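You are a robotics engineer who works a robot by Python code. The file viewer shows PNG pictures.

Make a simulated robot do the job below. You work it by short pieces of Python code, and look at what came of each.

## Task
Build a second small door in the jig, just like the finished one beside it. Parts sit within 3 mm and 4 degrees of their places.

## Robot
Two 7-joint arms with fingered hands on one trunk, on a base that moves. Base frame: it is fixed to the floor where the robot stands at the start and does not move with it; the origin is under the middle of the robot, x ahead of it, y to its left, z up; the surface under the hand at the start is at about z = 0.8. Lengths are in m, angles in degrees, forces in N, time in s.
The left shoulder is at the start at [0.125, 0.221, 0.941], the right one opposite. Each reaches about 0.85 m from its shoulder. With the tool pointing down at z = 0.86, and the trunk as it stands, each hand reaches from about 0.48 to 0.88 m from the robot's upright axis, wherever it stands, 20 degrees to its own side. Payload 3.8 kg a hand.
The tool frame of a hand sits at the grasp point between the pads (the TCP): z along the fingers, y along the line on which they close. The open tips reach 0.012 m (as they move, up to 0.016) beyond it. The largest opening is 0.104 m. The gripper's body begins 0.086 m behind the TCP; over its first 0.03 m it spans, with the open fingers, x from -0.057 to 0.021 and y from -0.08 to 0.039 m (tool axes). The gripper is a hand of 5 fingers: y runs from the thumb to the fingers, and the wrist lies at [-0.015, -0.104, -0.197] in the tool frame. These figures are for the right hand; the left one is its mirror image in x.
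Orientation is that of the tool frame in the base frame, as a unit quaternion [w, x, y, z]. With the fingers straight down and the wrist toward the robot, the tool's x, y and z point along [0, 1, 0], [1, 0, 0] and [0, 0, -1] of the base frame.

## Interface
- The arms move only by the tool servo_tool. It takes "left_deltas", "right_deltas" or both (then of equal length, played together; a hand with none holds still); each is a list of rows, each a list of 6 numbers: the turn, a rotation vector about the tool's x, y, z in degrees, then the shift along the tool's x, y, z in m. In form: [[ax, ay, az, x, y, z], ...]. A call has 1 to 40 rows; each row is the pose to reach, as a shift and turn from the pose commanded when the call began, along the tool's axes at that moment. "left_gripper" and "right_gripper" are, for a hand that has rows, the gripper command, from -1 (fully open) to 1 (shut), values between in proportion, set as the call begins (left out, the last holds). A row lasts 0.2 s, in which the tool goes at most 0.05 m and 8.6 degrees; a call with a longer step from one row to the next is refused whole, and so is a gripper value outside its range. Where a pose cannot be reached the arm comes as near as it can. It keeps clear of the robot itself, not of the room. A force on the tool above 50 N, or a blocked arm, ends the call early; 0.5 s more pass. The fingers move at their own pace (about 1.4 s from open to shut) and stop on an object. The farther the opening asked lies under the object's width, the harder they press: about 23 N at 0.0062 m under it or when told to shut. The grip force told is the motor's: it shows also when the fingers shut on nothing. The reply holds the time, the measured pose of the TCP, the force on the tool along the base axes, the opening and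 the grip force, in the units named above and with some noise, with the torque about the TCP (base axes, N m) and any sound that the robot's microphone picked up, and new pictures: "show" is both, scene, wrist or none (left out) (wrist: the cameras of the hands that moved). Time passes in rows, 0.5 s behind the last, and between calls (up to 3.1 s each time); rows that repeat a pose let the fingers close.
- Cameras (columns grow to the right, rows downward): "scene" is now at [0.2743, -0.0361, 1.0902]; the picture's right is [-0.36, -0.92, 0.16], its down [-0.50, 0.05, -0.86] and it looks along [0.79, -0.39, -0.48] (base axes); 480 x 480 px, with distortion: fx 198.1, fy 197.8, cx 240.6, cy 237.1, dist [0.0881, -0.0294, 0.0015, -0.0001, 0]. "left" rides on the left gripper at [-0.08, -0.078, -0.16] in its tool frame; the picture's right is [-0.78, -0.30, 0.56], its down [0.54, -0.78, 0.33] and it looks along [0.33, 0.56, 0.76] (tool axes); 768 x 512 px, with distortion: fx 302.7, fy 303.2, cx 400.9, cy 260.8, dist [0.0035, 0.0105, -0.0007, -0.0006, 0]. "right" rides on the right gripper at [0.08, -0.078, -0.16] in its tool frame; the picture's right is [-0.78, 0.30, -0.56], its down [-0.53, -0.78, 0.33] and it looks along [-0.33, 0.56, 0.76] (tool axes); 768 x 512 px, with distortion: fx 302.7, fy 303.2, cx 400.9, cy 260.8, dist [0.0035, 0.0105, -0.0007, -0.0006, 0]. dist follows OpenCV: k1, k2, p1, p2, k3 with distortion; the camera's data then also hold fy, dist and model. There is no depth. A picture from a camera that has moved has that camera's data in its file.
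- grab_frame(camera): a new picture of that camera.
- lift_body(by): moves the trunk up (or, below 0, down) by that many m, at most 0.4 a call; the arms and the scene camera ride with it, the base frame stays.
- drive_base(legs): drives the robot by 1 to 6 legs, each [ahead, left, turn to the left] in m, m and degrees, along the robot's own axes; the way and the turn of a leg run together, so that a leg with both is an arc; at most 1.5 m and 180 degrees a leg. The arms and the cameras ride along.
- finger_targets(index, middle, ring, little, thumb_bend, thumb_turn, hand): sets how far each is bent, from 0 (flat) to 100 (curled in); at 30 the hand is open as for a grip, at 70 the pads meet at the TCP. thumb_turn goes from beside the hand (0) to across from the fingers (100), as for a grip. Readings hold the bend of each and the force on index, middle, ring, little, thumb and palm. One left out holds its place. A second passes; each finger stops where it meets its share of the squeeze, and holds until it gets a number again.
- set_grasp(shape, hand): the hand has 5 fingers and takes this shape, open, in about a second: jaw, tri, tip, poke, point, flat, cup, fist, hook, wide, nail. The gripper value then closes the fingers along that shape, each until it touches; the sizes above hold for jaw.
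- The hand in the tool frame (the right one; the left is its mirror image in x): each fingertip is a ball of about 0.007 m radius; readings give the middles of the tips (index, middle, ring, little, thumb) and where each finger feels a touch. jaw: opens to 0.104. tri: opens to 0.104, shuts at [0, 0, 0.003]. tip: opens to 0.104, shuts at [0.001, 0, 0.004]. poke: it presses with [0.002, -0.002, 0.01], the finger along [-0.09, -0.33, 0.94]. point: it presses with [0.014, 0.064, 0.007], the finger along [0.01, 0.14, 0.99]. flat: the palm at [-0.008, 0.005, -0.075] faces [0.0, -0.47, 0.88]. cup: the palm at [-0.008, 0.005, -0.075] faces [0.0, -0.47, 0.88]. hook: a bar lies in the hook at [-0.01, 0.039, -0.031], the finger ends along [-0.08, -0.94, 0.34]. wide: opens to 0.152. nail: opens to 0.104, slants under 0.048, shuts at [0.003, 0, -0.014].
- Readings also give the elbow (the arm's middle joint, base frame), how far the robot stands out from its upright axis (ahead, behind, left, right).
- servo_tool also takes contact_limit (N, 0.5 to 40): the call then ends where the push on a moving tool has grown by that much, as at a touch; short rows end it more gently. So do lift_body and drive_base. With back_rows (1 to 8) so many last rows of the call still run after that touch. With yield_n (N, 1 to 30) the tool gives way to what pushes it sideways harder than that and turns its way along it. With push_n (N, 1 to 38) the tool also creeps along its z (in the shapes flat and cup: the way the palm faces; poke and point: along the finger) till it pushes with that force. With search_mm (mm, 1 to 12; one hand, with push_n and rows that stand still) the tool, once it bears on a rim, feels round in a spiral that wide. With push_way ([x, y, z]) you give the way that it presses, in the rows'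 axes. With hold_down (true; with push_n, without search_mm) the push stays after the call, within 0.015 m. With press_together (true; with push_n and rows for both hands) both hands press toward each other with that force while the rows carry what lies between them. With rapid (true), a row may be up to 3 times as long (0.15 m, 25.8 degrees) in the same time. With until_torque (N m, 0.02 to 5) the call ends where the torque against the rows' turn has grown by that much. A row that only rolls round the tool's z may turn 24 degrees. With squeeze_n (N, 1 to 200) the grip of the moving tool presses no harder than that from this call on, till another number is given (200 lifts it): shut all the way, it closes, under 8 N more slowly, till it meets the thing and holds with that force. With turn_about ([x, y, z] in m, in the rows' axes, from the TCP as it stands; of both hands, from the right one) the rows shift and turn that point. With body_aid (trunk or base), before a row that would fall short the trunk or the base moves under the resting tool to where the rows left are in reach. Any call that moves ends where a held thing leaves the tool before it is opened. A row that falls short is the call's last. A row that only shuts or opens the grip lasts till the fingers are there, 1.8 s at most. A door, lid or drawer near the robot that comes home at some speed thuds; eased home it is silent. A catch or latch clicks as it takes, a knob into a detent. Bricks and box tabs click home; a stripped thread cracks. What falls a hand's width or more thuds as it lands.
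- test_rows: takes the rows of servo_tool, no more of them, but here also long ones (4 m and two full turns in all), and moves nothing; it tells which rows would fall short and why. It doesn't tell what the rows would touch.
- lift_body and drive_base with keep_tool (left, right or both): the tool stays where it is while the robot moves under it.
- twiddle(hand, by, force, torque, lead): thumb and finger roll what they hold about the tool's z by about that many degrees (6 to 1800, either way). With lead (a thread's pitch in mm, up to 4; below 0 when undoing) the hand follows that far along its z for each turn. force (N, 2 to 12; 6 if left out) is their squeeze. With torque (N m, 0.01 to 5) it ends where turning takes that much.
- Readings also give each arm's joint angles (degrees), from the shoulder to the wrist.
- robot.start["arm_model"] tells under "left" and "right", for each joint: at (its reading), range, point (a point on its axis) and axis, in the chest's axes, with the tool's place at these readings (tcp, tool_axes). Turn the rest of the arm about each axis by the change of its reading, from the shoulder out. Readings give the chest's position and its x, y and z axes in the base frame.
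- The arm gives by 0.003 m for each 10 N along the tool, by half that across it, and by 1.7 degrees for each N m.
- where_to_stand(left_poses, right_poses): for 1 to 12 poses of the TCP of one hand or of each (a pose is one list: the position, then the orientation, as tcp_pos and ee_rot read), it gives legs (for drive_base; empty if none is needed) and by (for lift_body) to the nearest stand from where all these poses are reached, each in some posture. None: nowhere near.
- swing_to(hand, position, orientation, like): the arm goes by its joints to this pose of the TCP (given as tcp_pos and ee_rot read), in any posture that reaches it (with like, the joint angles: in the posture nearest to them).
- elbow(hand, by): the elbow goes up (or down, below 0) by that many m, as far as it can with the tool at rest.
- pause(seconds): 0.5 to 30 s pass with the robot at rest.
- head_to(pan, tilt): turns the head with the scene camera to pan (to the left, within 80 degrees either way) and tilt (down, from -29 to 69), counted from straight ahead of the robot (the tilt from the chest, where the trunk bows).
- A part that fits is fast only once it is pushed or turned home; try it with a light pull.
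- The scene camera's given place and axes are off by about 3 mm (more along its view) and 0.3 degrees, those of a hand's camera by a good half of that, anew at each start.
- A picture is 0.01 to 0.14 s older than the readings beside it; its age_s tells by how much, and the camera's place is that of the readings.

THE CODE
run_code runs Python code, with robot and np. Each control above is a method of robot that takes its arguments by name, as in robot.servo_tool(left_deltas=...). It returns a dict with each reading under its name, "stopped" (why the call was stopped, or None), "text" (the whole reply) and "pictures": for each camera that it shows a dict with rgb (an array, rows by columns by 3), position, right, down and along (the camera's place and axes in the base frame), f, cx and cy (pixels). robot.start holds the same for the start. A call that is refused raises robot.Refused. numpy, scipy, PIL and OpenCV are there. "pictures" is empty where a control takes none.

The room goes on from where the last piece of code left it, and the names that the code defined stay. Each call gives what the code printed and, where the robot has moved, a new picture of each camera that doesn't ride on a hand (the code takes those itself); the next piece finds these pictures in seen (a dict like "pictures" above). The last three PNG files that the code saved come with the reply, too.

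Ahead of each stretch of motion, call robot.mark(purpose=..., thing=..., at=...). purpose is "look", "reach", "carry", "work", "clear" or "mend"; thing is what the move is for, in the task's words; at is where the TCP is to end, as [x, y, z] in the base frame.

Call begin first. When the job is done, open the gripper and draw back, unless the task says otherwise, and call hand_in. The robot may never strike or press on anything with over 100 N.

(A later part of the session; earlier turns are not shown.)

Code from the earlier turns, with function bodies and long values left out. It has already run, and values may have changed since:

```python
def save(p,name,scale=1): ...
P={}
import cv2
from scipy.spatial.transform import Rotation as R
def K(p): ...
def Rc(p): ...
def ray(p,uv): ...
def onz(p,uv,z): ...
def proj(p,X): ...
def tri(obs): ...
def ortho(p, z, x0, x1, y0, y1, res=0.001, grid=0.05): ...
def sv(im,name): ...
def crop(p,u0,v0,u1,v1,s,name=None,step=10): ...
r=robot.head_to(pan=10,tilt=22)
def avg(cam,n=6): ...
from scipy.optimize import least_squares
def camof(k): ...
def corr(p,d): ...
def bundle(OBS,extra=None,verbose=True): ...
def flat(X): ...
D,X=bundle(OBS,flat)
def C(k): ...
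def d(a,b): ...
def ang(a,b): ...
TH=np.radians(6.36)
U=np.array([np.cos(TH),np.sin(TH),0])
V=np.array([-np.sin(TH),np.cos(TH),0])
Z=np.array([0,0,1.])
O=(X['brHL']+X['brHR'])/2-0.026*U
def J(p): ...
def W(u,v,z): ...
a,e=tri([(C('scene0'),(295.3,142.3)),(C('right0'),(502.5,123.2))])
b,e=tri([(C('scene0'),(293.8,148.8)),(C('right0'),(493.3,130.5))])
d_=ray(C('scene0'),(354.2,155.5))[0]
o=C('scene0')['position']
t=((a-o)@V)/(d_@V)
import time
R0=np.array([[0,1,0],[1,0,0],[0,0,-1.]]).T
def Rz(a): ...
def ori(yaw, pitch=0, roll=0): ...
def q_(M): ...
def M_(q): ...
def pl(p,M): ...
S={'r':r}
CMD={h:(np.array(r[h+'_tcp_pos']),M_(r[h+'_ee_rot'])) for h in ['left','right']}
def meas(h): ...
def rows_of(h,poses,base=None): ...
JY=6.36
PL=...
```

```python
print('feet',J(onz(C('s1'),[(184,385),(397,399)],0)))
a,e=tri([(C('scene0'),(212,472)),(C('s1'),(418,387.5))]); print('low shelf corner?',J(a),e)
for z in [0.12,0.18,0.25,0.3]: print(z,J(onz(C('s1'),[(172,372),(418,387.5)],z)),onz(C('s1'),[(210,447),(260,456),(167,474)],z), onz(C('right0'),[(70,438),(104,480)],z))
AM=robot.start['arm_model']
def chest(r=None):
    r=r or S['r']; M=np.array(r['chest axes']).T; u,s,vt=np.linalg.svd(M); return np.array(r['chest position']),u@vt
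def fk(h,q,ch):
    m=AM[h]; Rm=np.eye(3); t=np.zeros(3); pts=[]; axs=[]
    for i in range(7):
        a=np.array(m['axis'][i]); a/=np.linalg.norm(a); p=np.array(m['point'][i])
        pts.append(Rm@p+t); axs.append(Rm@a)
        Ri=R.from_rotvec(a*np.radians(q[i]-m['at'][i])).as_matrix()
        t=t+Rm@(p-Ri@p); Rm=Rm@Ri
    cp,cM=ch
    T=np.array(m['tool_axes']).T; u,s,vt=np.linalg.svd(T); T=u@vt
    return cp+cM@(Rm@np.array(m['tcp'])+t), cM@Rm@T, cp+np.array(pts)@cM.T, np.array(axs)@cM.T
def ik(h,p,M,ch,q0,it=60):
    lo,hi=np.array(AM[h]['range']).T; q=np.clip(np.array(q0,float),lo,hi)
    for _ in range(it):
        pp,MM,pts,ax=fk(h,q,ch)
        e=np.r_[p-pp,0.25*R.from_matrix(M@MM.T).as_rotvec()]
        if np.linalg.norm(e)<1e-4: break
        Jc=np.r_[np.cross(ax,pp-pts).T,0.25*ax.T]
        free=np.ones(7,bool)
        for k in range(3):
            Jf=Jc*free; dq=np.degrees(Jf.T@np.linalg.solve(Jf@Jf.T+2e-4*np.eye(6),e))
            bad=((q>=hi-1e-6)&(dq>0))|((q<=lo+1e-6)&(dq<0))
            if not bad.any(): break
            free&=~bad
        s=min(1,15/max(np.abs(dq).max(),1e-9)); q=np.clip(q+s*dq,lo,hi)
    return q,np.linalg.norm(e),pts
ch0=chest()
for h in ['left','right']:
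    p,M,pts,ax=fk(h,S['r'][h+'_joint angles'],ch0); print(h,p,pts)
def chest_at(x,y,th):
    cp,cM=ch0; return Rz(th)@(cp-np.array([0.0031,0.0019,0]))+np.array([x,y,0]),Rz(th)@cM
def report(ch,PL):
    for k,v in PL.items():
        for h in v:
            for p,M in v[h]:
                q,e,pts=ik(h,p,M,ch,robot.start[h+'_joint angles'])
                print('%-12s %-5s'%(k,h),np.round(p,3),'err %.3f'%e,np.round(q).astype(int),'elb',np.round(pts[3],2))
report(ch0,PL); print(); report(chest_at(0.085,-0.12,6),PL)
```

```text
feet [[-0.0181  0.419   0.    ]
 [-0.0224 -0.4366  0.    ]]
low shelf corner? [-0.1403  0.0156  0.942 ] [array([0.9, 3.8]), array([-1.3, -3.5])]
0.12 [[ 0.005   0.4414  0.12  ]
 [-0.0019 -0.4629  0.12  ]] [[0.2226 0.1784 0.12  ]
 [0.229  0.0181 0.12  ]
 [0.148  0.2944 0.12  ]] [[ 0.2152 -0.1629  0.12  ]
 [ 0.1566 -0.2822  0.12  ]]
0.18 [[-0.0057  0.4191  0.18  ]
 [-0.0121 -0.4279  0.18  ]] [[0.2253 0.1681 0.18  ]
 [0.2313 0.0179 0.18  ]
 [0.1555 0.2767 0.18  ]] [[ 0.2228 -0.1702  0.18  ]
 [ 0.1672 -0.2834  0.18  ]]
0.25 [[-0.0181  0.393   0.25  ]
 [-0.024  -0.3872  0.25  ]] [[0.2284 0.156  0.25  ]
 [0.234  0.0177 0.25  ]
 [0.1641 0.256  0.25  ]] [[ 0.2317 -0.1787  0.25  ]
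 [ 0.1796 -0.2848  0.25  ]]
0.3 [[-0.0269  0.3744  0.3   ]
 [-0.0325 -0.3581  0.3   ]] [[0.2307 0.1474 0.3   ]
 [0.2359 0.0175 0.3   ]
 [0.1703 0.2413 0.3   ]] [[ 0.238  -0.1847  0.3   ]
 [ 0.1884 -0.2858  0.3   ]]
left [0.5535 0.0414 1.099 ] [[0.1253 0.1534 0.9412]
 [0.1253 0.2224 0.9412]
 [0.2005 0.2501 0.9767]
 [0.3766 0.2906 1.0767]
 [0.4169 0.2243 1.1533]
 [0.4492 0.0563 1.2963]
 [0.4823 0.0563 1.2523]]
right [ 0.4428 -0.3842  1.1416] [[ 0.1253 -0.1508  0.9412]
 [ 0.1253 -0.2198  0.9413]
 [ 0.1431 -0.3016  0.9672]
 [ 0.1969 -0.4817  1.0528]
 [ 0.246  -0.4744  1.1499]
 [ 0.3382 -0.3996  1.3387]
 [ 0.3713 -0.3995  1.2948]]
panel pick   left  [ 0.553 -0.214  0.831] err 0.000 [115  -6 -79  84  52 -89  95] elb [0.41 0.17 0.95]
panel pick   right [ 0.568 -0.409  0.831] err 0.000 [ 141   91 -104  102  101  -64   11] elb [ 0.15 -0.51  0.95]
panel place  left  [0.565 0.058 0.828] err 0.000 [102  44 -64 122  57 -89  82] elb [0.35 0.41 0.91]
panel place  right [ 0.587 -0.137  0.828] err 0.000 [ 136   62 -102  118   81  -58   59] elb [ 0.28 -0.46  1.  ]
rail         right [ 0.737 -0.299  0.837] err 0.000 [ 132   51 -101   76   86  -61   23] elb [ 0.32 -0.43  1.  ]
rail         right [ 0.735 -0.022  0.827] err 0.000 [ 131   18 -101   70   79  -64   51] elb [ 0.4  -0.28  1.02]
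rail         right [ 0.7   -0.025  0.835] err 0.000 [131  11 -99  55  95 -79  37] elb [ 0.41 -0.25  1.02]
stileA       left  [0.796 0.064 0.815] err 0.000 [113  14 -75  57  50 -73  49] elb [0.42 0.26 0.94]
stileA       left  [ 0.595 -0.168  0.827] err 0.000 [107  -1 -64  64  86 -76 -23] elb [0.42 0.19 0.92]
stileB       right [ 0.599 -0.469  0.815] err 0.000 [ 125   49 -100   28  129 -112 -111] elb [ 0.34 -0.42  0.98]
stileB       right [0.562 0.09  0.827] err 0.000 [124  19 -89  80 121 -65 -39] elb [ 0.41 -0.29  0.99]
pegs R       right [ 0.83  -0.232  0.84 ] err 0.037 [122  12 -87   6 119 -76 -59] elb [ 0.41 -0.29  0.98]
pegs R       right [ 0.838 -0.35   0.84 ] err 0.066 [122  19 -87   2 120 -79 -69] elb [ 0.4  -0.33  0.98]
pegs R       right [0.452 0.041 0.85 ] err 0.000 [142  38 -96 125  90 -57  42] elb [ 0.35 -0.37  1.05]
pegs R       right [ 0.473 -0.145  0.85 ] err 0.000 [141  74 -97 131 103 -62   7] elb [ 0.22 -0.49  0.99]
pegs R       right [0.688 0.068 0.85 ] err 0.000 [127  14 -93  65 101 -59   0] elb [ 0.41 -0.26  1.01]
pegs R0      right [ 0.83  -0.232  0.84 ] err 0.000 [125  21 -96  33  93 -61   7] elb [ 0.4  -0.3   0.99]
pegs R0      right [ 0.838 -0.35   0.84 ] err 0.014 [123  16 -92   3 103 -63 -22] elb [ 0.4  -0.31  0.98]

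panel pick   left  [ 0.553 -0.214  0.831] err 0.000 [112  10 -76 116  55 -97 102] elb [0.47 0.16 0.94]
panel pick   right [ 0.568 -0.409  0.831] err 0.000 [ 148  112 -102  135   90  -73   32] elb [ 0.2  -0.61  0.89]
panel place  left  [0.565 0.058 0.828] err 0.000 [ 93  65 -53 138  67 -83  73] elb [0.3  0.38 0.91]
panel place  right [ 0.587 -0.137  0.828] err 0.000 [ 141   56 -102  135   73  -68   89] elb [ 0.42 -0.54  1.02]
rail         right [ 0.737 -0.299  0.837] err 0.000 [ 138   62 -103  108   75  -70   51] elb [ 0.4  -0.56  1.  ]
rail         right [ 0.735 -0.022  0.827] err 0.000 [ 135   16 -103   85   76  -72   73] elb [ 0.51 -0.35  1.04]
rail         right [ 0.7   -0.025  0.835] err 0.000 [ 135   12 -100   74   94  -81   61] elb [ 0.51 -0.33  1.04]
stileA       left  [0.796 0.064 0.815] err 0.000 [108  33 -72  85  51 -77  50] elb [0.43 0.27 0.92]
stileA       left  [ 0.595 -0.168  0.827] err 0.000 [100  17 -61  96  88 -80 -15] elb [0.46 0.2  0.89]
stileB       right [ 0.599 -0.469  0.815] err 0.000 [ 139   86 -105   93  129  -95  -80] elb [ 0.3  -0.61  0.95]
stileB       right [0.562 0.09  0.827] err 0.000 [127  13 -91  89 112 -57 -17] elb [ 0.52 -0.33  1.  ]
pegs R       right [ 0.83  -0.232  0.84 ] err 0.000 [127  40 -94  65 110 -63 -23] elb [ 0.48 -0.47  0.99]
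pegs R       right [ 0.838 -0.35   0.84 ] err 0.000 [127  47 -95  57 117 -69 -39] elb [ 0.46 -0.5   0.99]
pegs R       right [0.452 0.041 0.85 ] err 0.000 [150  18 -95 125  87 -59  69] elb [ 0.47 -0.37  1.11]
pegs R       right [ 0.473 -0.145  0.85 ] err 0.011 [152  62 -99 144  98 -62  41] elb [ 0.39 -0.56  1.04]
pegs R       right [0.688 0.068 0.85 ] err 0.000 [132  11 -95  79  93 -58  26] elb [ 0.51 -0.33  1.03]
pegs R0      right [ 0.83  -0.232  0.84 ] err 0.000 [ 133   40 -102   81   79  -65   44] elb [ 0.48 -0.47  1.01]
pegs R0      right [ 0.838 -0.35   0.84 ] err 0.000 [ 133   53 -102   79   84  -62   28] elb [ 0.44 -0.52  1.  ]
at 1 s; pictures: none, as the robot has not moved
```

```python
PL2=dict(PL); del PL2['pegs R']
PL2['pegs R0']=dict(right=[(W(0.3708,-0.2196,0.84),ori(JY)),(W(0.3658,-0.338,0.84),ori(JY)),(W(0.026,0.094,0.85),ori(JY+20)),(W(0.026,-0.094,0.85),ori(JY+40)),(W(0.263,0.094,0.85),ori(JY+20))])
def score(ch):
    ds=[];bad=0
    for k,v in PL2.items():
        for h in v:
            for p,M in v[h]:
                q,e,pts=ik(h,p,M,ch,robot.start[h+'_joint angles'],30); ds.append(q[3]); bad+=e>0.001
    return bad,min(ds),max(ds)
for x in [0.03,0.05,0.07]:
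    for y in [0,-0.05,-0.1]:
        for th in [0,6]:
            cp,cM=chest_at(x,y,th); print(x,y,th,np.round(score((cp,cM))),np.round(score((cp+[0,0,0.08],cM))))
```

```text
0.03 0 0 [  0.  33. 138.] [  0.  39. 142.]
0.03 0 6 [  0.  46. 142.] [  1.  51. 144.]
0.03 -0.05 0 [  0.  42. 137.] [  0.  47. 141.]
0.03 -0.05 6 [  0.  53. 142.] [  1.  57. 144.]
0.03 -0.1 0 [  0.  46. 135.] [  0.  50. 139.]
0.03 -0.1 6 [  0.  57. 140.] [  0.  61. 144.]
0.05 0 0 [  0.  47. 142.] [  1.  51. 144.]
0.05 0 6 [  1.  56. 144.] [  1.  60. 144.]
0.05 -0.05 0 [  0.  53. 141.] [  1.  57. 144.]
0.05 -0.05 6 [  1.  62. 144.] [  1.  65. 144.]
0.05 -0.1 0 [  0.  56. 138.] [  0.  60. 143.]
0.05 -0.1 6 [  0.  66. 143.] [  1.  69. 144.]
0.07 0 0 [  1.  57. 144.] [  1.  61. 144.]
0.07 0 6 [  1.  65. 144.] [  2.  67. 144.]
0.07 -0.05 0 [  1.  62. 144.] [  1.  65. 144.]
0.07 -0.05 6 [  1.  70. 144.] [  1.  73. 144.]
0.07 -0.1 0 [  0.  64. 142.] [  1.  68. 144.]
0.07 -0.1 6 [  1.  73. 144.] [  1.  76. 144.]
at 1 s; pictures: none, as the robot has not moved
```

```python
def show(r,hands=('left','right'),full=False):
    S['r']=r
    print('t',r['t'],'stopped:',r['stopped'])
    for h in hands:
        p=np.array(r[h+'_tcp_pos']); M=M_(r[h+'_ee_rot'])
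        e=R.from_matrix(M@CMD[h][1].T).as_rotvec(degrees=True)
        print(' ',h,'J',J(p),'err mm',np.round((J(p)-J(CMD[h][0]))*1000,1),'deg',np.round(e,1),'F',r[h+'_wrist_force'],'M',r[h+'_moment'],'open',r[h+'_opening'],'grip',r[h+'_finger_force'])
        print('     q',r[h+'_joint angles'],'elb',r[h+'_elbow'],'ff',r[h+'_finger forces'],'bend',r[h+'_bend'])
    known=set(robot.start.keys())
    for l in r['text'].split('\n'):
        if l.split(':')[0] not in known: print('  >',l)
robot.mark(purpose='reach',thing='panel',at=W(0.095,-0.269,0.831).tolist())
r=robot.lift_body(by=0.08,keep_tool='both'); show(r)
print(r['chest position'],r['chest axes'],r['trunk travel left (down, up)'],r['stands out'])
```

```text
t 3.3 stopped: None
  left J [0.1261 0.0818 1.0984] err mm [ 0.3 -0.1 -0.3] deg [0. 0. 0.] F [0.3, 0.4, -0.1] M [0.01, -0.02, 0.05] open 0.1036 grip 0.2
     q [120.9, 24.4, -64.5, 92.0, 70.0, -105.9, 60.4] elb [0.3502, 0.3174, 1.1211] ff [0.0, 0.0, 0.1, 0.1, 0.0, 0.0] bend [30.0, 30.0, 30.0, 30.0, 30.0, 97.0]
  right J [-0.0312 -0.3313  1.1411] err mm [-1.3 -1.4 -0.4] deg [0. 0. 0.] F [1.1, 0.8, 0.3] M [0.04, 0.0, -0.03] open 0.1037 grip 0.1
     q [155.5, 80.5, -89.5, 103.9, 95.3, -102.0, 23.9] elb [0.1379, -0.5014, 1.0968] ff [0.0, 0.1, 0.0, 0.0, 0.1, 0.1] bend [30.0, 30.0, 30.0, 30.0, 30.0, 97.0]
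[0.0496, -0.0002, 1.0495] [[0.9618, 0.0001, -0.2737], [-0.0001, 1.0, 0.0001], [0.2737, 0.0, 0.9618]] [-0.134, 0.323] [0.63, 0.316, 0.393, 0.567]
at 3 s; pictures: scene
```

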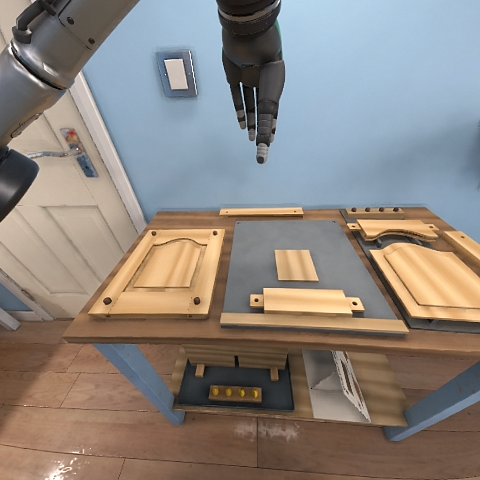

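```python
ch0=chest(); print(S['r']['robot x, y, heading'])
for x in [0.06,0.08,0.10]:
    for y in [-0.03,-0.07,-0.11]:
        print(x,y,np.round(score(chest_at(x,y,0))),np.round(score(chest_at(x,y,3))))
report(chest_at(0.08,-0.07,0),PL2)
```

```text
[0.0032, 0.0019, 0.1]
0.06 -0.03 [  0.  39. 140.] [  0.  46. 143.]
0.06 -0.07 [  0.  44. 139.] [  0.  50. 142.]
0.06 -0.11 [  0.  46. 137.] [  0.  53. 139.]
0.08 -0.03 [  1.  52. 144.] [  1.  57. 144.]
0.08 -0.07 [  0.  55. 143.] [  1.  60. 144.]
0.08 -0.11 [  0.  55. 140.] [  0.  61. 143.]
0.1 -0.03 [  1.  61. 144.] [  1.  65. 144.]
0.1 -0.07 [  1.  64. 144.] [  1.  68. 144.]
0.1 -0.11 [  0.  63. 144.] [  1.  68. 144.]
panel pick   left  [ 0.553 -0.214  0.831] err 0.000 [ 98  10 -87 108  44 -88 105] elb [0.45 0.17 1.  ]
panel pick   right [ 0.568 -0.409  0.831] err 0.000 [ 135   99 -121  121   85  -51   25] elb [ 0.16 -0.59  1.02]
panel place  left  [0.565 0.058 0.828] err 0.000 [ 81  65 -69 135  48 -73  82] elb [0.3  0.4  0.99]
panel place  right [ 0.587 -0.137  0.828] err 0.000 [ 124   52 -113  126   58  -52   86] elb [ 0.36 -0.51  1.09]
rail         right [ 0.737 -0.299  0.837] err 0.000 [ 122   51 -112   93   73  -52   46] elb [ 0.36 -0.5   1.08]
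rail         right [ 0.735 -0.022  0.827] err 0.000 [ 118   10 -109   75   71  -59   68] elb [ 0.45 -0.32  1.09]
rail         right [ 0.7   -0.025  0.835] err 0.000 [ 118    6 -106   64   92  -70   52] elb [ 0.45 -0.3   1.09]
stileA       left  [0.796 0.064 0.815] err 0.000 [ 94  32 -79  79  45 -67  57] elb [0.42 0.28 0.99]
stileA       left  [ 0.595 -0.168  0.827] err 0.000 [ 88  19 -70  89  84 -68 -19] elb [0.44 0.22 0.96]
stileB       right [ 0.599 -0.469  0.815] err 0.000 [ 122   67 -118   71  137  -85 -101] elb [ 0.3  -0.55  1.06]
stileB       right [0.562 0.09  0.827] err 0.000 [110  10 -97  82 114 -51 -32] elb [ 0.46 -0.31  1.06]
pegs R0      right [ 0.83  -0.232  0.84 ] err 0.000 [ 115   28 -107   61   84  -50   33] elb [ 0.43 -0.4   1.07]
pegs R0      right [ 0.838 -0.35   0.84 ] err 0.000 [ 114   37 -106   55   93  -48   14] elb [ 0.41 -0.44  1.06]
pegs R0      right [0.452 0.041 0.85 ] err 0.000 [ 136   10 -107  125   69  -64   98] elb [ 0.42 -0.31  1.18]
pegs R0      right [ 0.473 -0.145  0.85 ] err 0.000 [ 130   63 -112  143   73  -51   41] elb [ 0.31 -0.54  1.09]
pegs R0      right [0.688 0.068 0.85 ] err 0.000 [ 119    3 -106   74   78  -54   54] elb [ 0.45 -0.28  1.1 ]
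at 3 s; pictures: none, as the robot has not moved
```

```python
robot.mark(purpose='reach',thing='panel',at=W(0.095,-0.269,0.831).tolist())
r=robot.drive_base(legs=[[0.065,-0.07,0]]); S['r']=r
print(r['robot x, y, heading'],r['chest position'],r['stopped'])
r=robot.head_to(pan=-8,tilt=32)
r=robot.set_grasp(shape='tip',hand='left'); r=robot.set_grasp(shape='tip',hand='right'); S['r']=r
for h in CMD: CMD[h]=meas(h)
show(r); print(r['left_fingertips'],r['right_fingertips'],r['left_ee_rot'],r['right_ee_rot'])
P['s2']=avg('scene'); P['left2']=avg('left'); P['right2']=avg('right')
def overlay(p,pts,s=2,name=None,box=None):
    h_,w_=p['rgb'].shape[:2]; box=box or (0,0,w_,h_)
    im=crop(p,*box,s,step=50 if s<3 else 20)
    for n,x in (pts.items() if isinstance(pts,dict) else enumerate(pts)):
        u=(proj(p,x)[0]-box[:2])*s
        if abs(u).max()<5000: cv2.circle(im,(int(round(u[0]*16)),int(round(u[1]*16))),32,(255,0,0),1,cv2.LINE_AA,4)
    if name: sv(im,name)
    return im
overlay(C('s2'),X,2.2,'a.png'); overlay(C('left2'),X,1.6,'b.png'); overlay(C('right2'),X,1.6,'c.png')
```

```text
[0.0641, -0.0681, -0.1] [0.1125, -0.07, 1.0502] None
t 8.2 stopped: None
  left J [0.1832 0.0057 1.0975] err mm [0. 0. 0.] deg [0. 0. 0.] F [0.1, -0.2, -0.5] M [0.01, 0.02, 0.01] open 0.0977 grip 0.1
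     q [120.9, 24.4, -64.4, 92.1, 70.0, -105.9, 60.4] elb [0.4157, 0.2502, 1.1243] ff [0.0, 0.0, 0.1, 0.0, 0.0, 0.1] bend [31.0, 93.0, 95.0, 96.0, 30.0, 97.0]
  right J [ 0.0256 -0.407   1.1408] err mm [0. 0. 0.] deg [0. 0. 0.] F [-0.3, -0.2, -0.2] M [-0.01, 0.02, 0.05] open 0.0977 grip 0.1
     q [155.6, 80.5, -89.5, 103.9, 95.3, -102.0, 23.9] elb [0.2012, -0.5753, 1.0977] ff [0.0, 0.0, 0.0, 0.0, 0.0, 0.0] bend [31.0, 92.0, 92.0, 92.0, 30.0, 97.0]
[[-0.0005, 0.058, 0.0022], [0.0099, -0.0025, -0.0476], [0.0248, -0.007, -0.0551], [0.0375, -0.0087, -0.0606], [-0.0003, -0.06, 0.0022]] [[0.0003, 0.0576, 0.0015], [-0.0095, -0.0034, -0.0466], [-0.026, -0.0076, -0.0498], [-0.0365, -0.0088, -0.0556], [0.0003, -0.0586, 0.0018]] [-0.001, 0.707, 0.707, -0.001] [0.0, 0.708, 0.707, 0.001]
at 9 s; pictures: scene, a.png, b.png, c.png
```

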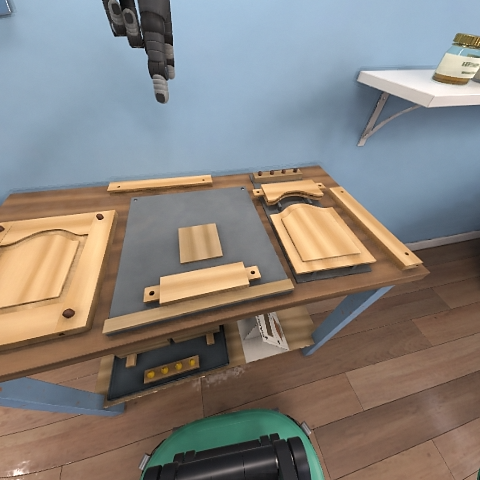

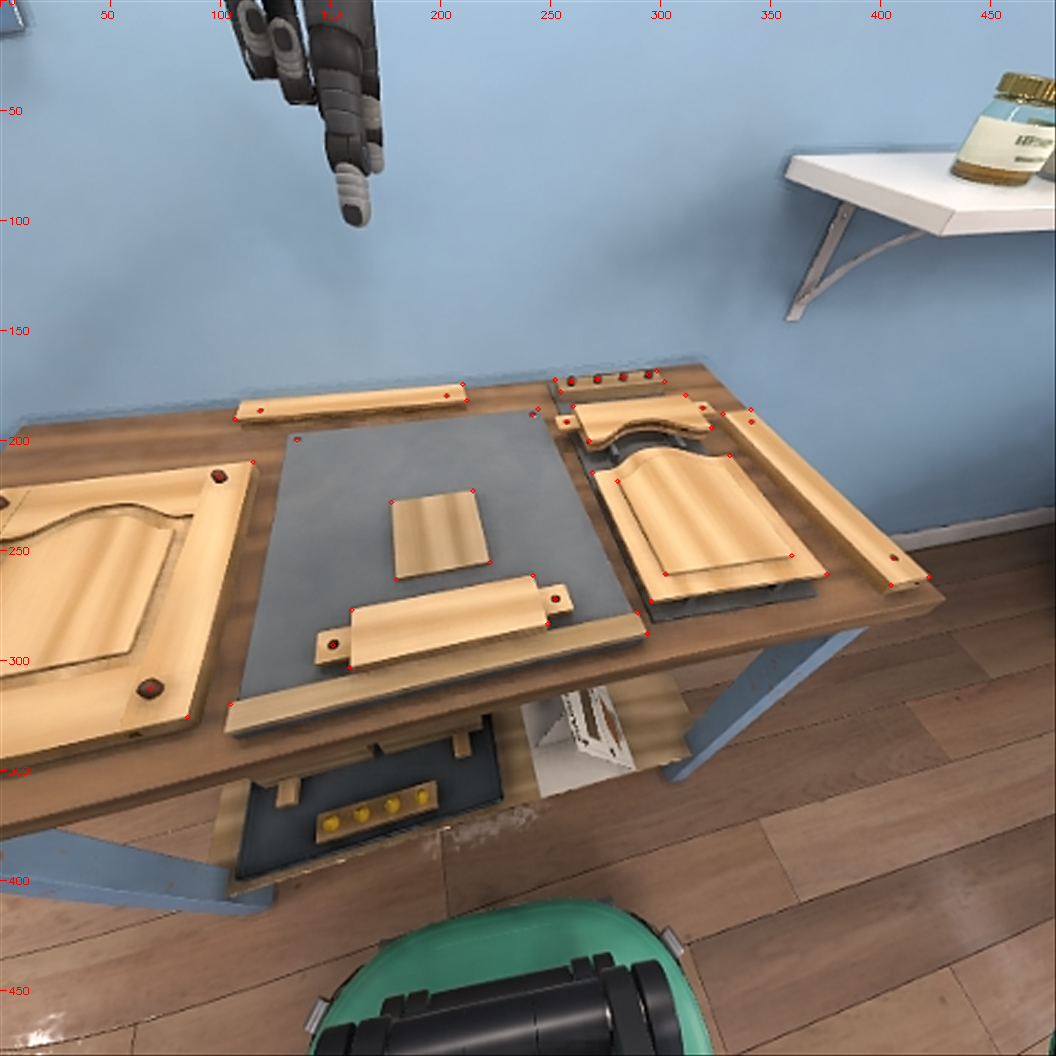

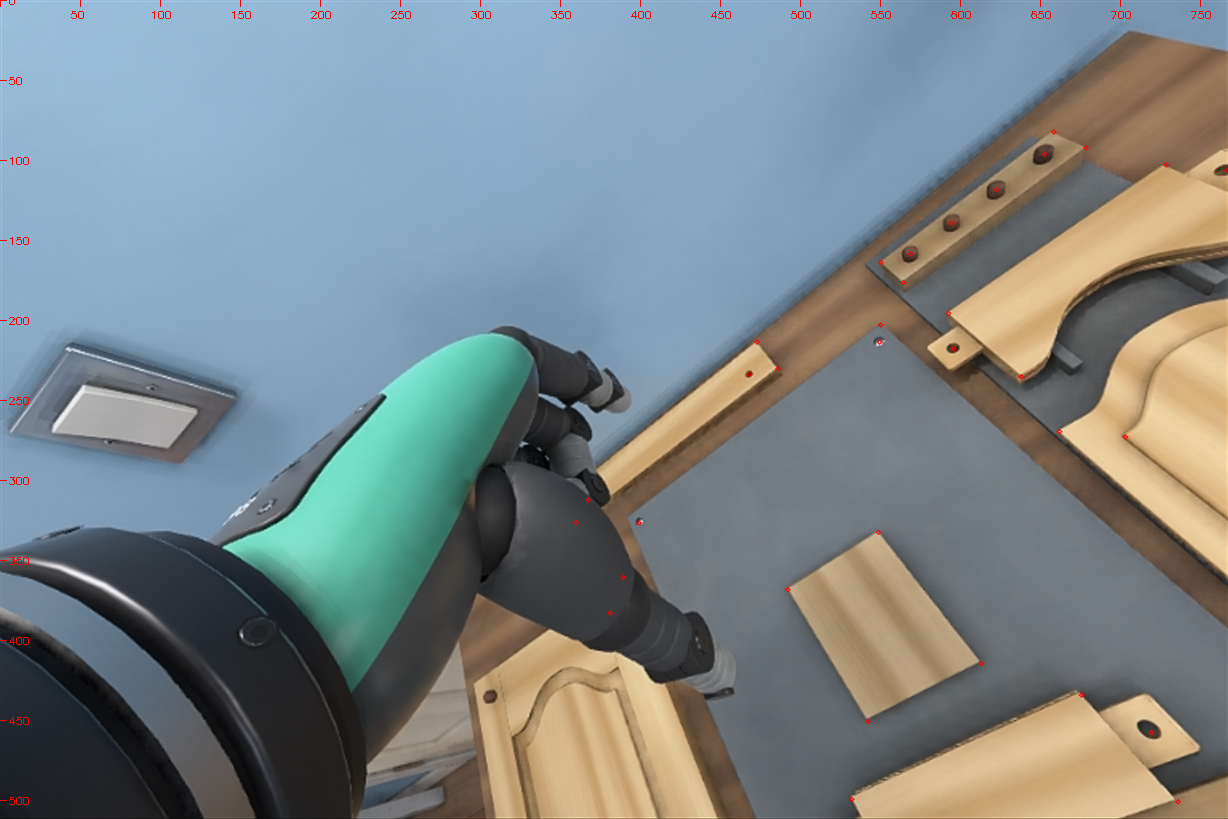

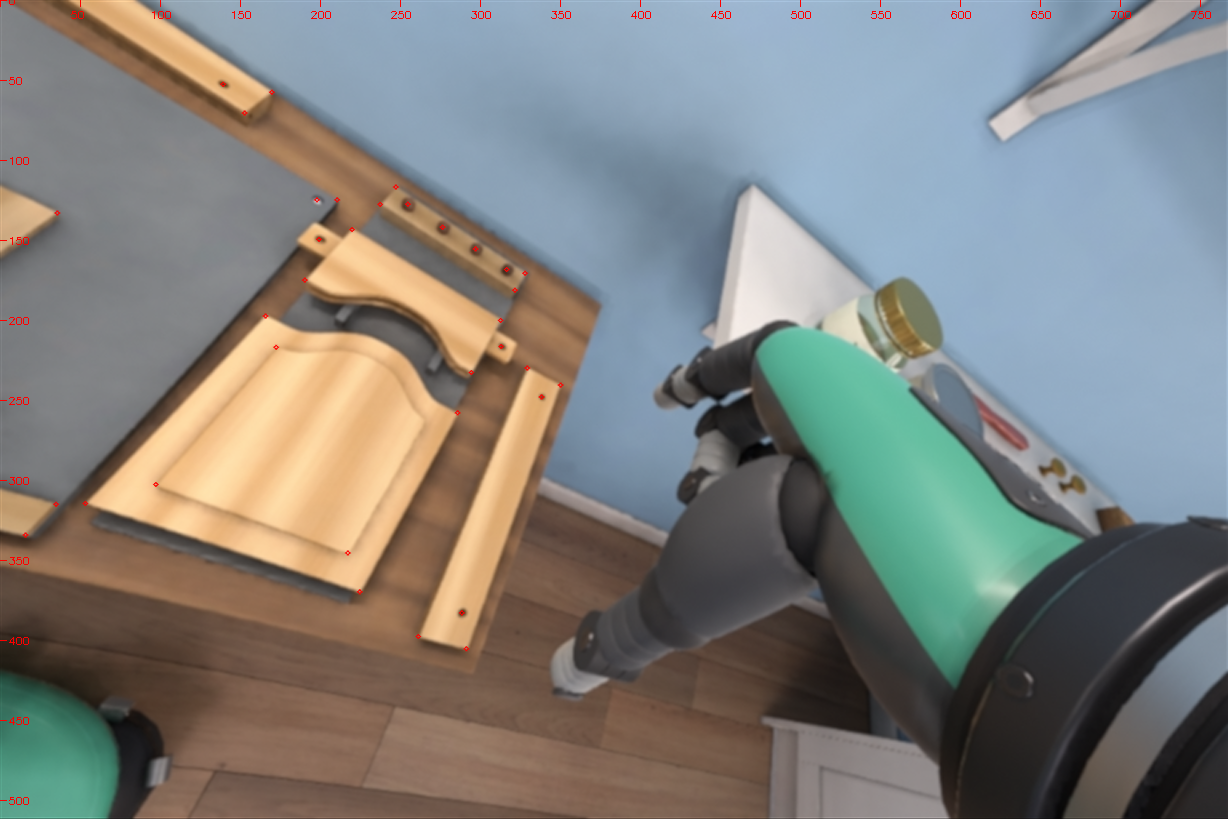

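```python
from scipy.ndimage import gaussian_filter1d
def dense(h,wps,smooth=0.0,N=400):
    L=[CMD[h]]+list(wps)
    seg=[max(np.linalg.norm(b[0]-a[0]),0.0055*np.degrees(R.from_matrix(a[1].T@b[1]).magnitude()),1e-5) for a,b in zip(L,L[1:])]
    s=np.r_[0,np.cumsum(seg)]; t=np.linspace(0,s[-1],N)
    p=np.stack([np.interp(t,s,[x[0][k] for x in L]) for k in range(3)],1)
    rv=np.array([R.from_matrix(L[0][1].T@x[1]).as_rotvec() for x in L]); w=np.stack([np.interp(t,s,rv[:,k]) for k in range(3)],1)
    a=np.c_[p,w]
    if smooth and len(wps)>1:
        sg=smooth/s[-1]*N; m=N-1
        ext=np.r_[2*a[0]-a[m:0:-1],a,2*a[-1]-a[-2::-1]]
        a=gaussian_filter1d(ext,sg,axis=0)[m:m+N]
    return a,s[-1]
def plan(targets,speed=0.03,smooth=0.015,n=None,ease=True):
    A={h:dense(h,w,smooth) for h,w in targets.items()}
    Lm=max(a[1] for a in A.values())
    n=n or int(np.clip(np.ceil(Lm/speed*(1.3 if ease else 1)),2,38))
    f=np.arange(1,n+1)/n
    if ease:
        tt=np.linspace(0,1,501); v=np.minimum(1,np.minimum(tt/0.2,(1-tt)/0.3)+0.08); c=np.r_[0,np.cumsum((v[1:]+v[:-1])/2)]; f=np.interp(f,tt,c/c[-1])
    out={}
    for h,(a,_) in A.items():
        b=np.stack([np.interp(f,np.linspace(0,1,len(a)),a[:,k]) for k in range(6)],1)
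        out[h]=[(x[:3],CMD[h][1]@R.from_rotvec(x[3:]).as_matrix()) for x in b]
    return out
def test(poses):
    res=robot.test_rows(**{h+'_deltas':rows_of(h,ps) for h,ps in poses.items()}); print('test:',res['text']); return res
def run(poses,hold=0,grip=None,quiet=False,**kw):
    args={h+'_deltas':rows_of(h,list(ps)+[ps[-1]]*hold) for h,ps in poses.items()}
    for h,g in (grip or {}).items(): args[h+'_gripper']=g
    r=robot.servo_tool(**args,**kw); S['r']=r
    for h,ps in poses.items(): CMD[h]=ps[-1]
    if not quiet: show(r,list(poses))
    if r['stopped'] or any(k in kw for k in ['push_n','yield_n']):
        for h in poses: CMD[h]=meas(h)
    return r
pc=(X['paNL']+X['paNR'])/2; PY=4.1
PU=Rz(PY)[:,0]; PV=Rz(PY)[:,1]
pg=pc+0.096*PU; print(J(pg))
def edge_pose(c,yaw,side,gap,z):
    # ball middles at height z, gap from the panel edge
    M=ori(yaw,0,-15*side); b=c+Rz(yaw)[:,1]*side*(0.0873+0.007+gap); b[2]=z
    return b-M@np.array([0,-0.0007,0.002]),M
tg={'left':[edge_pose(pg,PY,1,0.012,0.875)],'right':[edge_pose(pg,PY,-1,0.012,0.875)]}
ps=plan(tg,speed=0.04); print(len(ps['left'])); test(ps)
```

```text
[ 0.0959 -0.2691  0.8309]
10
test: every row is in reach
left fingertips at the last pose, as now bent (base frame): [[0.613, -0.203, 0.877], [0.551, -0.186, 0.921], [0.545, -0.169, 0.925], [0.544, -0.155, 0.929], [0.495, -0.211, 0.876]]
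right fingertips at the last pose, as now bent (base frame): [[0.628, -0.413, 0.876], [0.568, -0.439, 0.921], [0.566, -0.457, 0.925], [0.566, -0.469, 0.928], [0.51, -0.422, 0.876]]
at 11 s; pictures: scene
```

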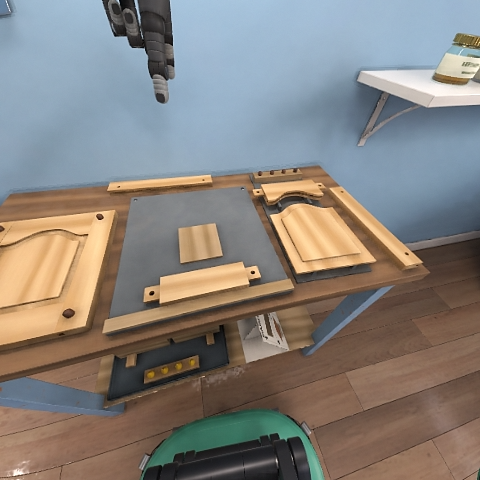

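```python
robot.mark(purpose='reach',thing='panel',at=edge_pose(pg,PY,-1,0.0,0.828)[0].tolist())
ps=plan(tg,speed=0.036)
r=run(ps,hold=1)
def snap(tag,cams=('left','right','scene'),n=4):
    for c in cams: P[('s' if c=='scene' else c)+tag]=avg(c,n)
snap('3')
def tips(h,r=None):
    r=r or S['r']; return np.array(r[h+'_tcp_pos'])+np.array(r[h+'_fingertips'])@M_(r[h+'_ee_rot']).T
XT=dict(X); XT.update({h+str(i):tips(h)[i] for h in CMD for i in (0,4)})
overlay(C('left3'),XT,1.7,'a.png'); overlay(C('right3'),XT,1.7,'b.png')
```

```text
t 13.4 stopped: None
  left J [ 0.1014 -0.1645  0.878 ] err mm [ 0.5 -2.1  1.1] deg [-0.1  0.2 -0.1] F [-0.4, -0.8, -0.1] M [-0.01, 0.03, 0.0] open 0.0977 grip 0.0
     q [102.3, 11.1, -82.7, 106.3, 49.8, -89.3, 101.7] elb [0.4483, 0.1788, 1.0236] ff [0.0, 0.0, 0.1, 0.0, 0.0, 0.0] bend [31.0, 93.0, 95.0, 96.0, 30.0, 97.0]
  right J [ 0.093  -0.3757  0.8758] err mm [ 0.6  0.2 -1.1] deg [ 0.  -0.1  0.1] F [-0.5, 0.1, 0.1] M [-0.04, 0.01, 0.01] open 0.0977 grip 0.0
     q [125.8, 95.4, -104.8, 116.9, 91.8, -55.7, 22.2] elb [0.1535, -0.5845, 1.0323] ff [0.0, 0.0, 0.0, 0.0, 0.0, 0.0] bend [31.0, 93.0, 95.0, 96.0, 30.0, 97.0]
  > left joints allow a turn about the tool's z of: [230.0, -100.0]
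  > right joints allow a turn about the tool's z of: [160.0, -170.0]
at 14 s; pictures: scene, a.png, b.png
```

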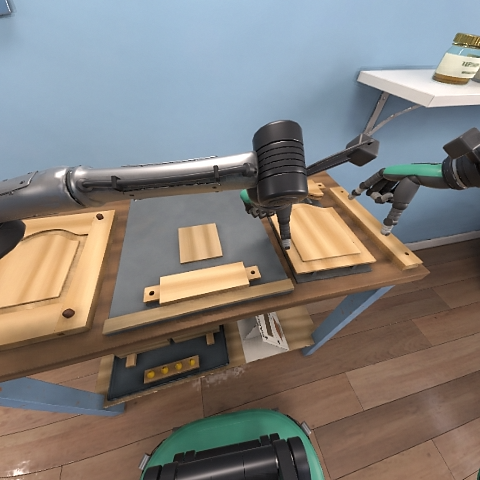

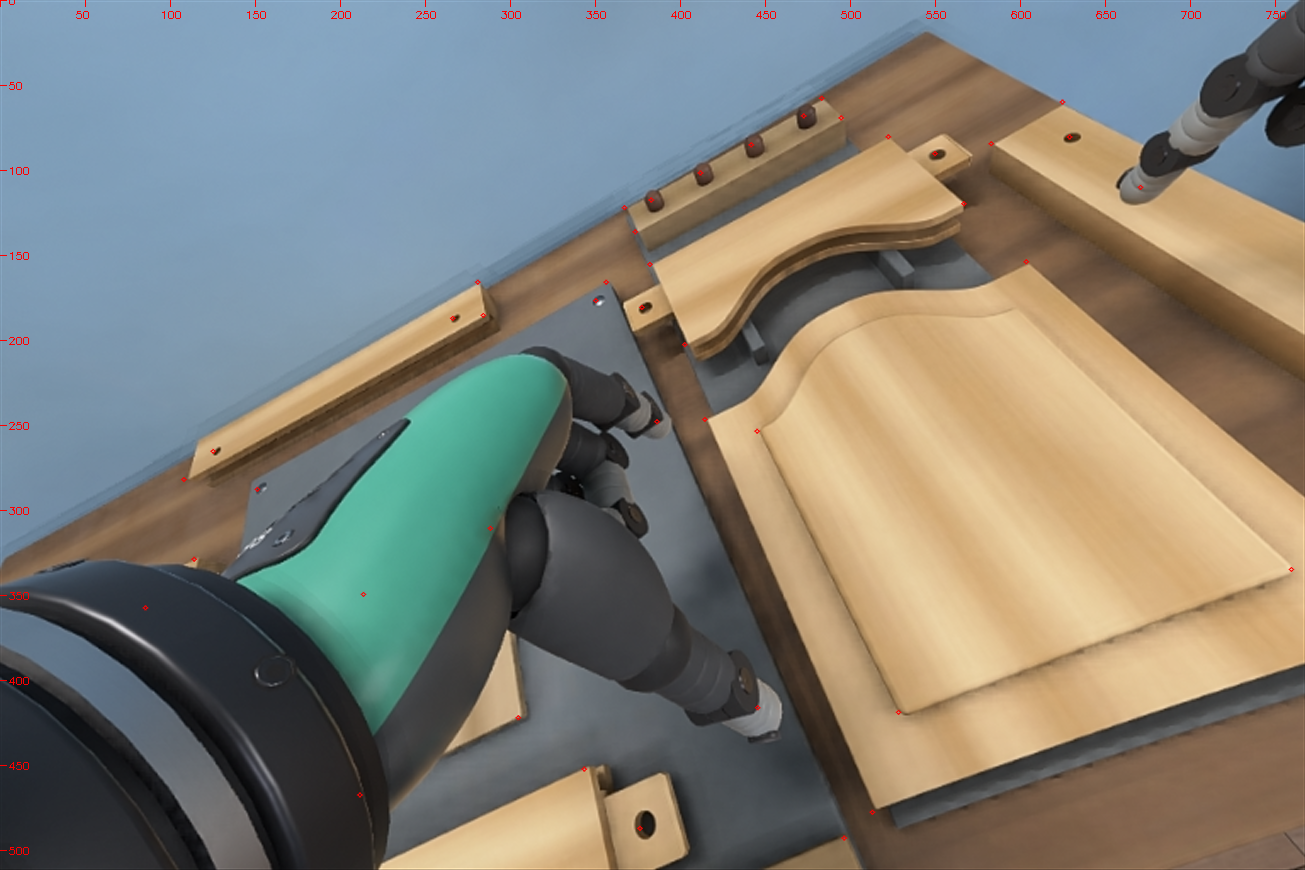

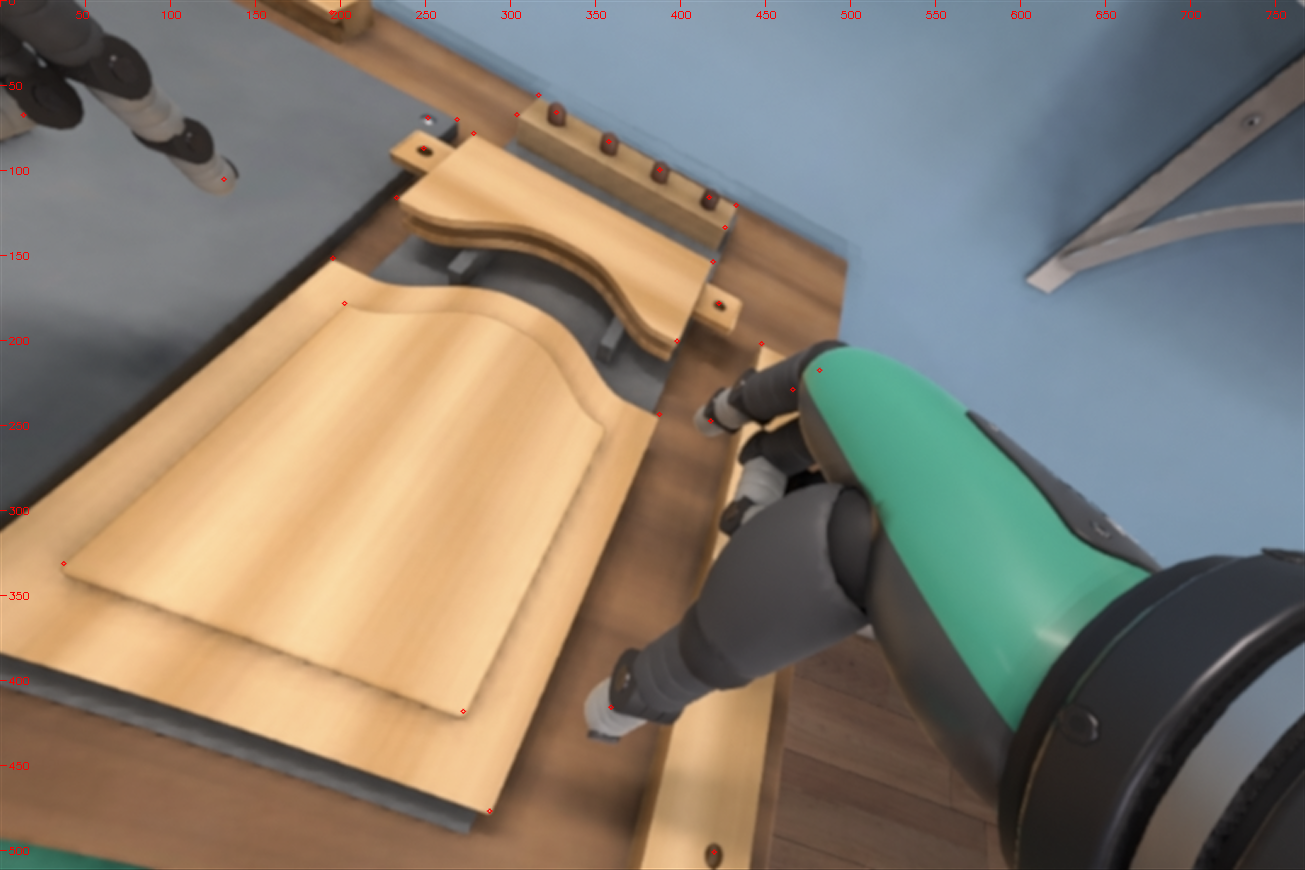

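```python
from scipy.ndimage import map_coordinates
G=dict(Wd=0.159,Hb=0.0516,Ht=0.075,L=0.289,Ws=0.043,Wp=0.1746,Lp=0.1774,Wr=0.1295,r0=0.0225,hu=0.026,hv=0.0148,rh=0.0035,rt=0.0045,tl=0.028,tw=0.029,
 br_u=0,br_v=0,br_a=0,br_z=0.8345,br_dz=0.0057,pad_u0=0.0848,pad_u1=0.189,pad_w=0.089,pad_z=0.8214,
 pa_u=0,pa_v=-0.2653,pa_a=-2.26,pa_z=0.8309,pa_dz=0.0038,
 tr_u=0.2936,tr_v=-0.2769,tr_a=-2.3,tr_z=0.8439,
 sA_u=0.3727,sA_v=0.0783,sA_a=-90.95,sA_z=0.8225, sB_u=0.1223,sB_v=-0.4519,sB_a=0.7,sB_z=0.8225,
 do_u=-0.003,do_v=0.313,do_a=0,do_z=0.8225)
def place(g,n,pts):
    a=np.radians(g[n+'_a']); c,s=np.cos(a),np.sin(a); pts=np.array(pts,float)
    u=g[n+'_u']+c*pts[:,0]-s*pts[:,1]; v=g[n+'_v']+s*pts[:,0]+c*pts[:,1]
    return O+u[:,None]*U+v[:,None]*V+(g[n+'_z']+pts[:,2])[:,None]*Z
def seg(a,b,n,z=0,m=0.06):
    # points on an edge; the part is to the left when walking from a to b
    a=np.array(a,float);b=np.array(b,float);t=np.linspace(m,1-m,n)[:,None]; d=(b-a)/np.linalg.norm(b-a)
    return np.c_[a+t*(b-a),np.full(n,z)],np.tile([-d[1],d[0],0],(n,1))
def circ(c,r_,z=0,n=12):
    t=np.arange(n)*2*np.pi/n; d=np.c_[np.cos(t),np.sin(t),np.zeros(n)]
    return np.array([c[0],c[1],z])+r_*d,d
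def model(g,n):
    E=[]; w=g['Wd']/2
    if n=='br':
        H=g['Hb']; E=[seg((0,-w),(H,-w),5),seg((H,-w),(H,w),14),seg((H,w),(0,w),5),seg((0,w),(0,-w),14)]
        E+=[circ((g['hu'],s*(w+g['hv'])),g['rt'],-g['br_dz']) for s in (1,-1)]
    elif n=='tr':   # origin: middle of the straight far edge
        H=g['Ht']; E=[seg((-H,-w),(0,-w),8),seg((0,-w),(0,w),16),seg((0,w),(-H,w),8)]
        E+=[circ((-g['hu'],s*(w+g['hv'])),g['rt'],-g['br_dz']) for s in (1,-1)]
    elif n=='pa':   # origin: middle of the near edge
        w=g['Wp']/2;Lp=g['Lp']; E=[seg((0,-w),(Lp,-w),16),seg((Lp,w),(0,w),16),seg((0,w),(0,-w),16)]
    elif n in('sA','sB'):  # origin: middle of the grooved edge; the body lies to local +v
        l=g['L']/2;s=g['Ws']; E=[seg((-l,0),(l,0),22),seg((l,0),(l,s),5,m=0.15),seg((l,s),(-l,s),22),seg((-l,s),(-l,0),5,m=0.15)]
        E+=[circ((k*(l-g['hu']),g['hv']),g['rh']) for k in (1,-1)]
    elif n=='do':
        w=w+g['Ws'];l=g['L']; E=[seg((0,-w),(l,-w),20),seg((l,-w),(l,w),16),seg((l,w),(0,w),20),seg((0,w),(0,-w),16)]
    elif n=='pad':
        w=g['pad_w']/2;a,b=g['pad_u0'],g['pad_u1']; E=[seg((a,-w),(b,-w),8),seg((b,-w),(b,w),8),seg((b,w),(a,w),8),seg((a,w),(a,-w),8)]
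        g=dict(g,pad_u=g['br_u'],pad_v=g['br_v'],pad_a=g['br_a'])
    p=np.concatenate([e[0] for e in E]); d=np.concatenate([e[1] for e in E])
    return place(g,n,p),place(g,n,p+0.0005*d)
def detect(p,A,B,rng=3.0,thr=9):
    im=np.asarray(p['rgb']).astype(float); h_,w_=im.shape[:2]
    a=proj(p,A); dd=B-A; T=np.cross(dd,Z); t=proj(p,A+T)-a; t/=np.linalg.norm(t,axis=1,keepdims=True)+1e-12
    n=np.c_[-t[:,1],t[:,0]]; n*=np.sign(((proj(p,B)-a)*n).sum(1))[:,None]
    s=np.arange(-rng-2,rng+2.01,0.25); ok=(a[:,0]>7)&(a[:,0]<w_-8)&(a[:,1]>7)&(a[:,1]<h_-8)
    pts=a[:,None,:]+s[None,:,None]*n[:,None,:]
    prof=np.stack([np.mean([map_coordinates(im[...,c],[pts[...,1]+k*t[:,1:2],pts[...,0]+k*t[:,0:1]],order=1,mode='nearest') for k in(-0.7,0,0.7)],0) for c in range(3)],-1)
    lum=prof@np.array([0.6,0.4,0.0]); gr=gaussian_filter1d(lum,2.0,axis=1,order=1)*4
    wgt=np.exp(-0.5*(s/(rng*1.2))**2); wgt[np.abs(s)>rng]=0
    i=np.argmax(gr*wgt,1); ii=np.arange(len(a)); i=np.clip(i,2,len(s)-3)
    for _ in range(2): i=np.clip(i+np.argmax(np.stack([gr[ii,i-1],gr[ii,i],gr[ii,i+1]],1),1)-1,1,len(s)-2)
    y0,y1,y2=gr[ii,i-1],gr[ii,i],gr[ii,i+1]; off=s[i]+0.25*0.5*(y0-y2)/np.minimum(y0-2*y1+y2,-1e-6)
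    ins=prof[ii,np.minimum(i+8,len(s)-1)]; out=prof[ii,np.maximum(i-8,0)]
    ok&=(y1>thr)&(y1>=y0)&(y1>=y2)&(np.abs(off)<rng)&(ins[:,0]>140)&(ins[:,0]-ins[:,2]>35)&(ins[:,0]>ins[:,1])
    return ok,a+off[:,None]*n,n
VD={}
def CV(k): return corr(P[k],D[camof(k)]+VD.get(k,0))
def fit(views,free,cams=True,iters=(4,2.5,1.8),vs=(0.0004,0.0006),verbose=True,g=None):
    g=g if g is not None else G; vk=list(views); cn=['scene','left','right']
    sig={'scene':np.array([.002,.002,.004,.004,.004,.004]),'left':np.array([.0012,.0012,.002,.0025,.0025,.0025])}; sig['right']=sig['left']
    sv_=np.array([vs[0]]*3+[vs[1]]*3); nf=len(free); sc=np.array([100. if k.endswith('_a') else 1 for k in free])
    for rng in iters:
        det={}
        for k in vk:
            for n in views[k]:
                det[k,n]=detect(CV(k),*model(g,n),rng=rng)
        x0=np.r_[np.array([g[k] for k in free])/sc,np.concatenate([D[c] for c in cn]) if cams else [],np.concatenate([VD.get(k,np.zeros(6)) for k in vk])]
        def un(x):
            gg=dict(g); gg.update(zip(free,x[:nf]*sc)); DD=dict(zip(cn,x[nf:nf+18].reshape(3,6))) if cams else D
            return gg,DD,x[len(x)-6*len(vk):].reshape(-1,6)
        def f(x,parts=False):
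            gg,DD,VV=un(x); Ms={n:model(gg,n)[0] for n in {n for v in views.values() for n in v}}; res={}
            for j,k in enumerate(vk):
                q=corr(P[k],DD[camof(k)]+VV[j])
                for n in views[k]:
                    ok,uv,nn=det[k,n]; res[k,n]=((proj(q,Ms[n][ok])-uv[ok])*nn[ok]).sum(1) if ok.any() else np.zeros(0)
            if parts: return res
            return np.concatenate([v/0.5 for v in res.values()]+([DD[c]/sig[c] for c in cn] if cams else [])+[(VV/sv_).ravel(),(x[:nf]-x0[:nf])/0.02])
        s=least_squares(f,x0,loss='cauchy',f_scale=1.0,x_scale=0.001,max_nfev=25)
        gg,DD,VV=un(s.x); g.update(gg); D.update(DD); VD.update(zip(vk,VV))
    if verbose:
        res=f(s.x,True)
        for k in vk: print(k,'view mm',np.round(VD[k][:3]*1000,1),'deg',np.round(np.degrees(VD[k][3:]),2),{n:(len(res[k,n]),round(float(np.median(np.abs(res[k,n]))),2)) for n in views[k] if len(res[k,n])})
        if cams:
            for c in D: print(c,np.round(D[c][:3]*1000,2),np.round(np.degrees(D[c][3:]),3))
        print({k:round(float(g[k]),4) for k in free})
    return det
def draw(k,parts,name,s=2,box=None,g=None):
    pts=np.concatenate([model(g or G,n)[0] for n in parts]); p=CV(k)
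    h_,w_=p['rgb'].shape[:2]; box=box or (0,0,w_,h_); im=crop(p,*box,s,step=50 if s<3 else 20)
    for u in (proj(p,pts)-box[:2])*s:
        if abs(u).max()<5000: cv2.circle(im,(int(round(u[0]*16)),int(round(u[1]*16))),16,(255,0,0),-1,cv2.LINE_AA,4)
    sv(im,name)
ALL=['br','tr','pa','sA','sB','do','pad']
VIEWS={'left0':['br','tr','pa','sA','pad'],'right0':['br','tr','pa','sA','sB','pad'],'scene0':['br','tr','pa','sA','sB','pad'],'s1':['br','tr','pa','sA','do','pad'],
 's2':ALL,'left2':['br','tr','pa','pad','sA'],'right2':['tr','pa','sA','sB'],'left3':['br','tr','pa','sA','sB'],'right3':['tr','pa']}
FREE=[k for k in G if k not in('Wr','r0','tl','tw','pa_dz')]
t0=time.time(); det=fit(VIEWS,FREE); print(time.time()-t0)
draw('left3',ALL,'a.png',1.7); draw('right3',ALL,'b.png',1.7)
```

```text
left0 view mm [ 0.  -0.1  1.1] deg [0.01 0.01 0.01] {'br': (61, 0.1), 'tr': (37, 0.05), 'pa': (7, 0.16), 'sA': (72, 0.06), 'pad': (32, 0.08)}
right0 view mm [ 0.3  0.2 -0.1] deg [-0.   -0.02 -0.01] {'br': (28, 0.37), 'tr': (55, 0.17), 'pa': (48, 0.11), 'sA': (41, 0.17), 'sB': (78, 0.14), 'pad': (28, 0.09)}
scene0 view mm [-0.2 -0.1 -0.2] deg [ 0.01 -0.01 -0.01] {'br': (60, 0.09), 'tr': (54, 0.1), 'pa': (47, 0.11), 'sA': (77, 0.13), 'sB': (75, 0.07), 'pad': (32, 0.11)}
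s1 view mm [0.  0.2 0.1] deg [-0.01  0.    0.02] {'br': (60, 0.07), 'tr': (36, 0.12), 'pa': (16, 0.14), 'sA': (78, 0.12), 'do': (72, 0.07), 'pad': (32, 0.13)}
s2 view mm [ 0.1 -0.   0.1] deg [ 0.  0. -0.] {'br': (61, 0.1), 'tr': (55, 0.09), 'pa': (48, 0.09), 'sA': (78, 0.14), 'sB': (78, 0.06), 'do': (40, 0.09), 'pad': (32, 0.06)}
left2 view mm [ 0.  0. -0.] deg [-0.    0.01 -0.  ] {'br': (33, 0.22), 'tr': (41, 0.06), 'pa': (9, 0.05), 'pad': (32, 0.05), 'sA': (54, 0.04)}
right2 view mm [-0.6  0.1  0.1] deg [-0.   -0.    0.01] {'tr': (56, 0.18), 'pa': (48, 0.06), 'sA': (32, 0.14), 'sB': (78, 0.14)}
left3 view mm [-0.1 -0.  -0.1] deg [-0.01 -0.07 -0.01] {'br': (23, 0.16), 'tr': (55, 0.09), 'pa': (40, 0.12), 'sA': (78, 0.06), 'sB': (38, 0.24)}
right3 view mm [ 0.  -0.8  0. ] deg [0.01 0.03 0.  ] {'tr': (55, 0.21), 'pa': (43, 0.06)}
scene [-0.3   3.38 -3.72] [-0.216 -0.077  0.089]
left [-0.78 -1.59 -0.64] [-0.098  0.197 -0.124]
right [0.53 0.86 4.54] [ 0.045 -0.022  0.16 ]
{'Wd': 0.1597, 'Hb': 0.0518, 'Ht': 0.0762, 'L': 0.2897, 'Ws': 0.0424, 'Wp': 0.1755, 'Lp': 0.1707, 'hu': 0.026, 'hv': 0.0151, 'rh': 0.0035, 'rt': 0.0042, 'br_u': 0.0011, 'br_v': -0.0005, 'br_a': -0.0837, 'br_z': 0.8318, 'br_dz': 0.0062, 'pad_u0': 0.0852, 'pad_u1': 0.1895, 'pad_w': 0.0894, 'pad_z': 0.8186, 'pa_u': 0.0007, 'pa_v': -0.2671, 'pa_a': -2.1843, 'pa_z': 0.8285, 'tr_u': 0.2963, 'tr_v': -0.2783, 'tr_a': -2.2067, 'tr_z': 0.8417, 'sA_u': 0.3751, 'sA_v': 0.0784, 'sA_a': -90.7357, 'sA_z': 0.8195, 'sB_u': 0.1231, 'sB_v': -0.4534, 'sB_a': 0.7642, 'sB_z': 0.8208, 'do_u': -0.0015, 'do_v': 0.3138, 'do_a': 0.076, 'do_z': 0.8192}
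46.748011112213135
at 14 s; pictures: a.png, b.png
```

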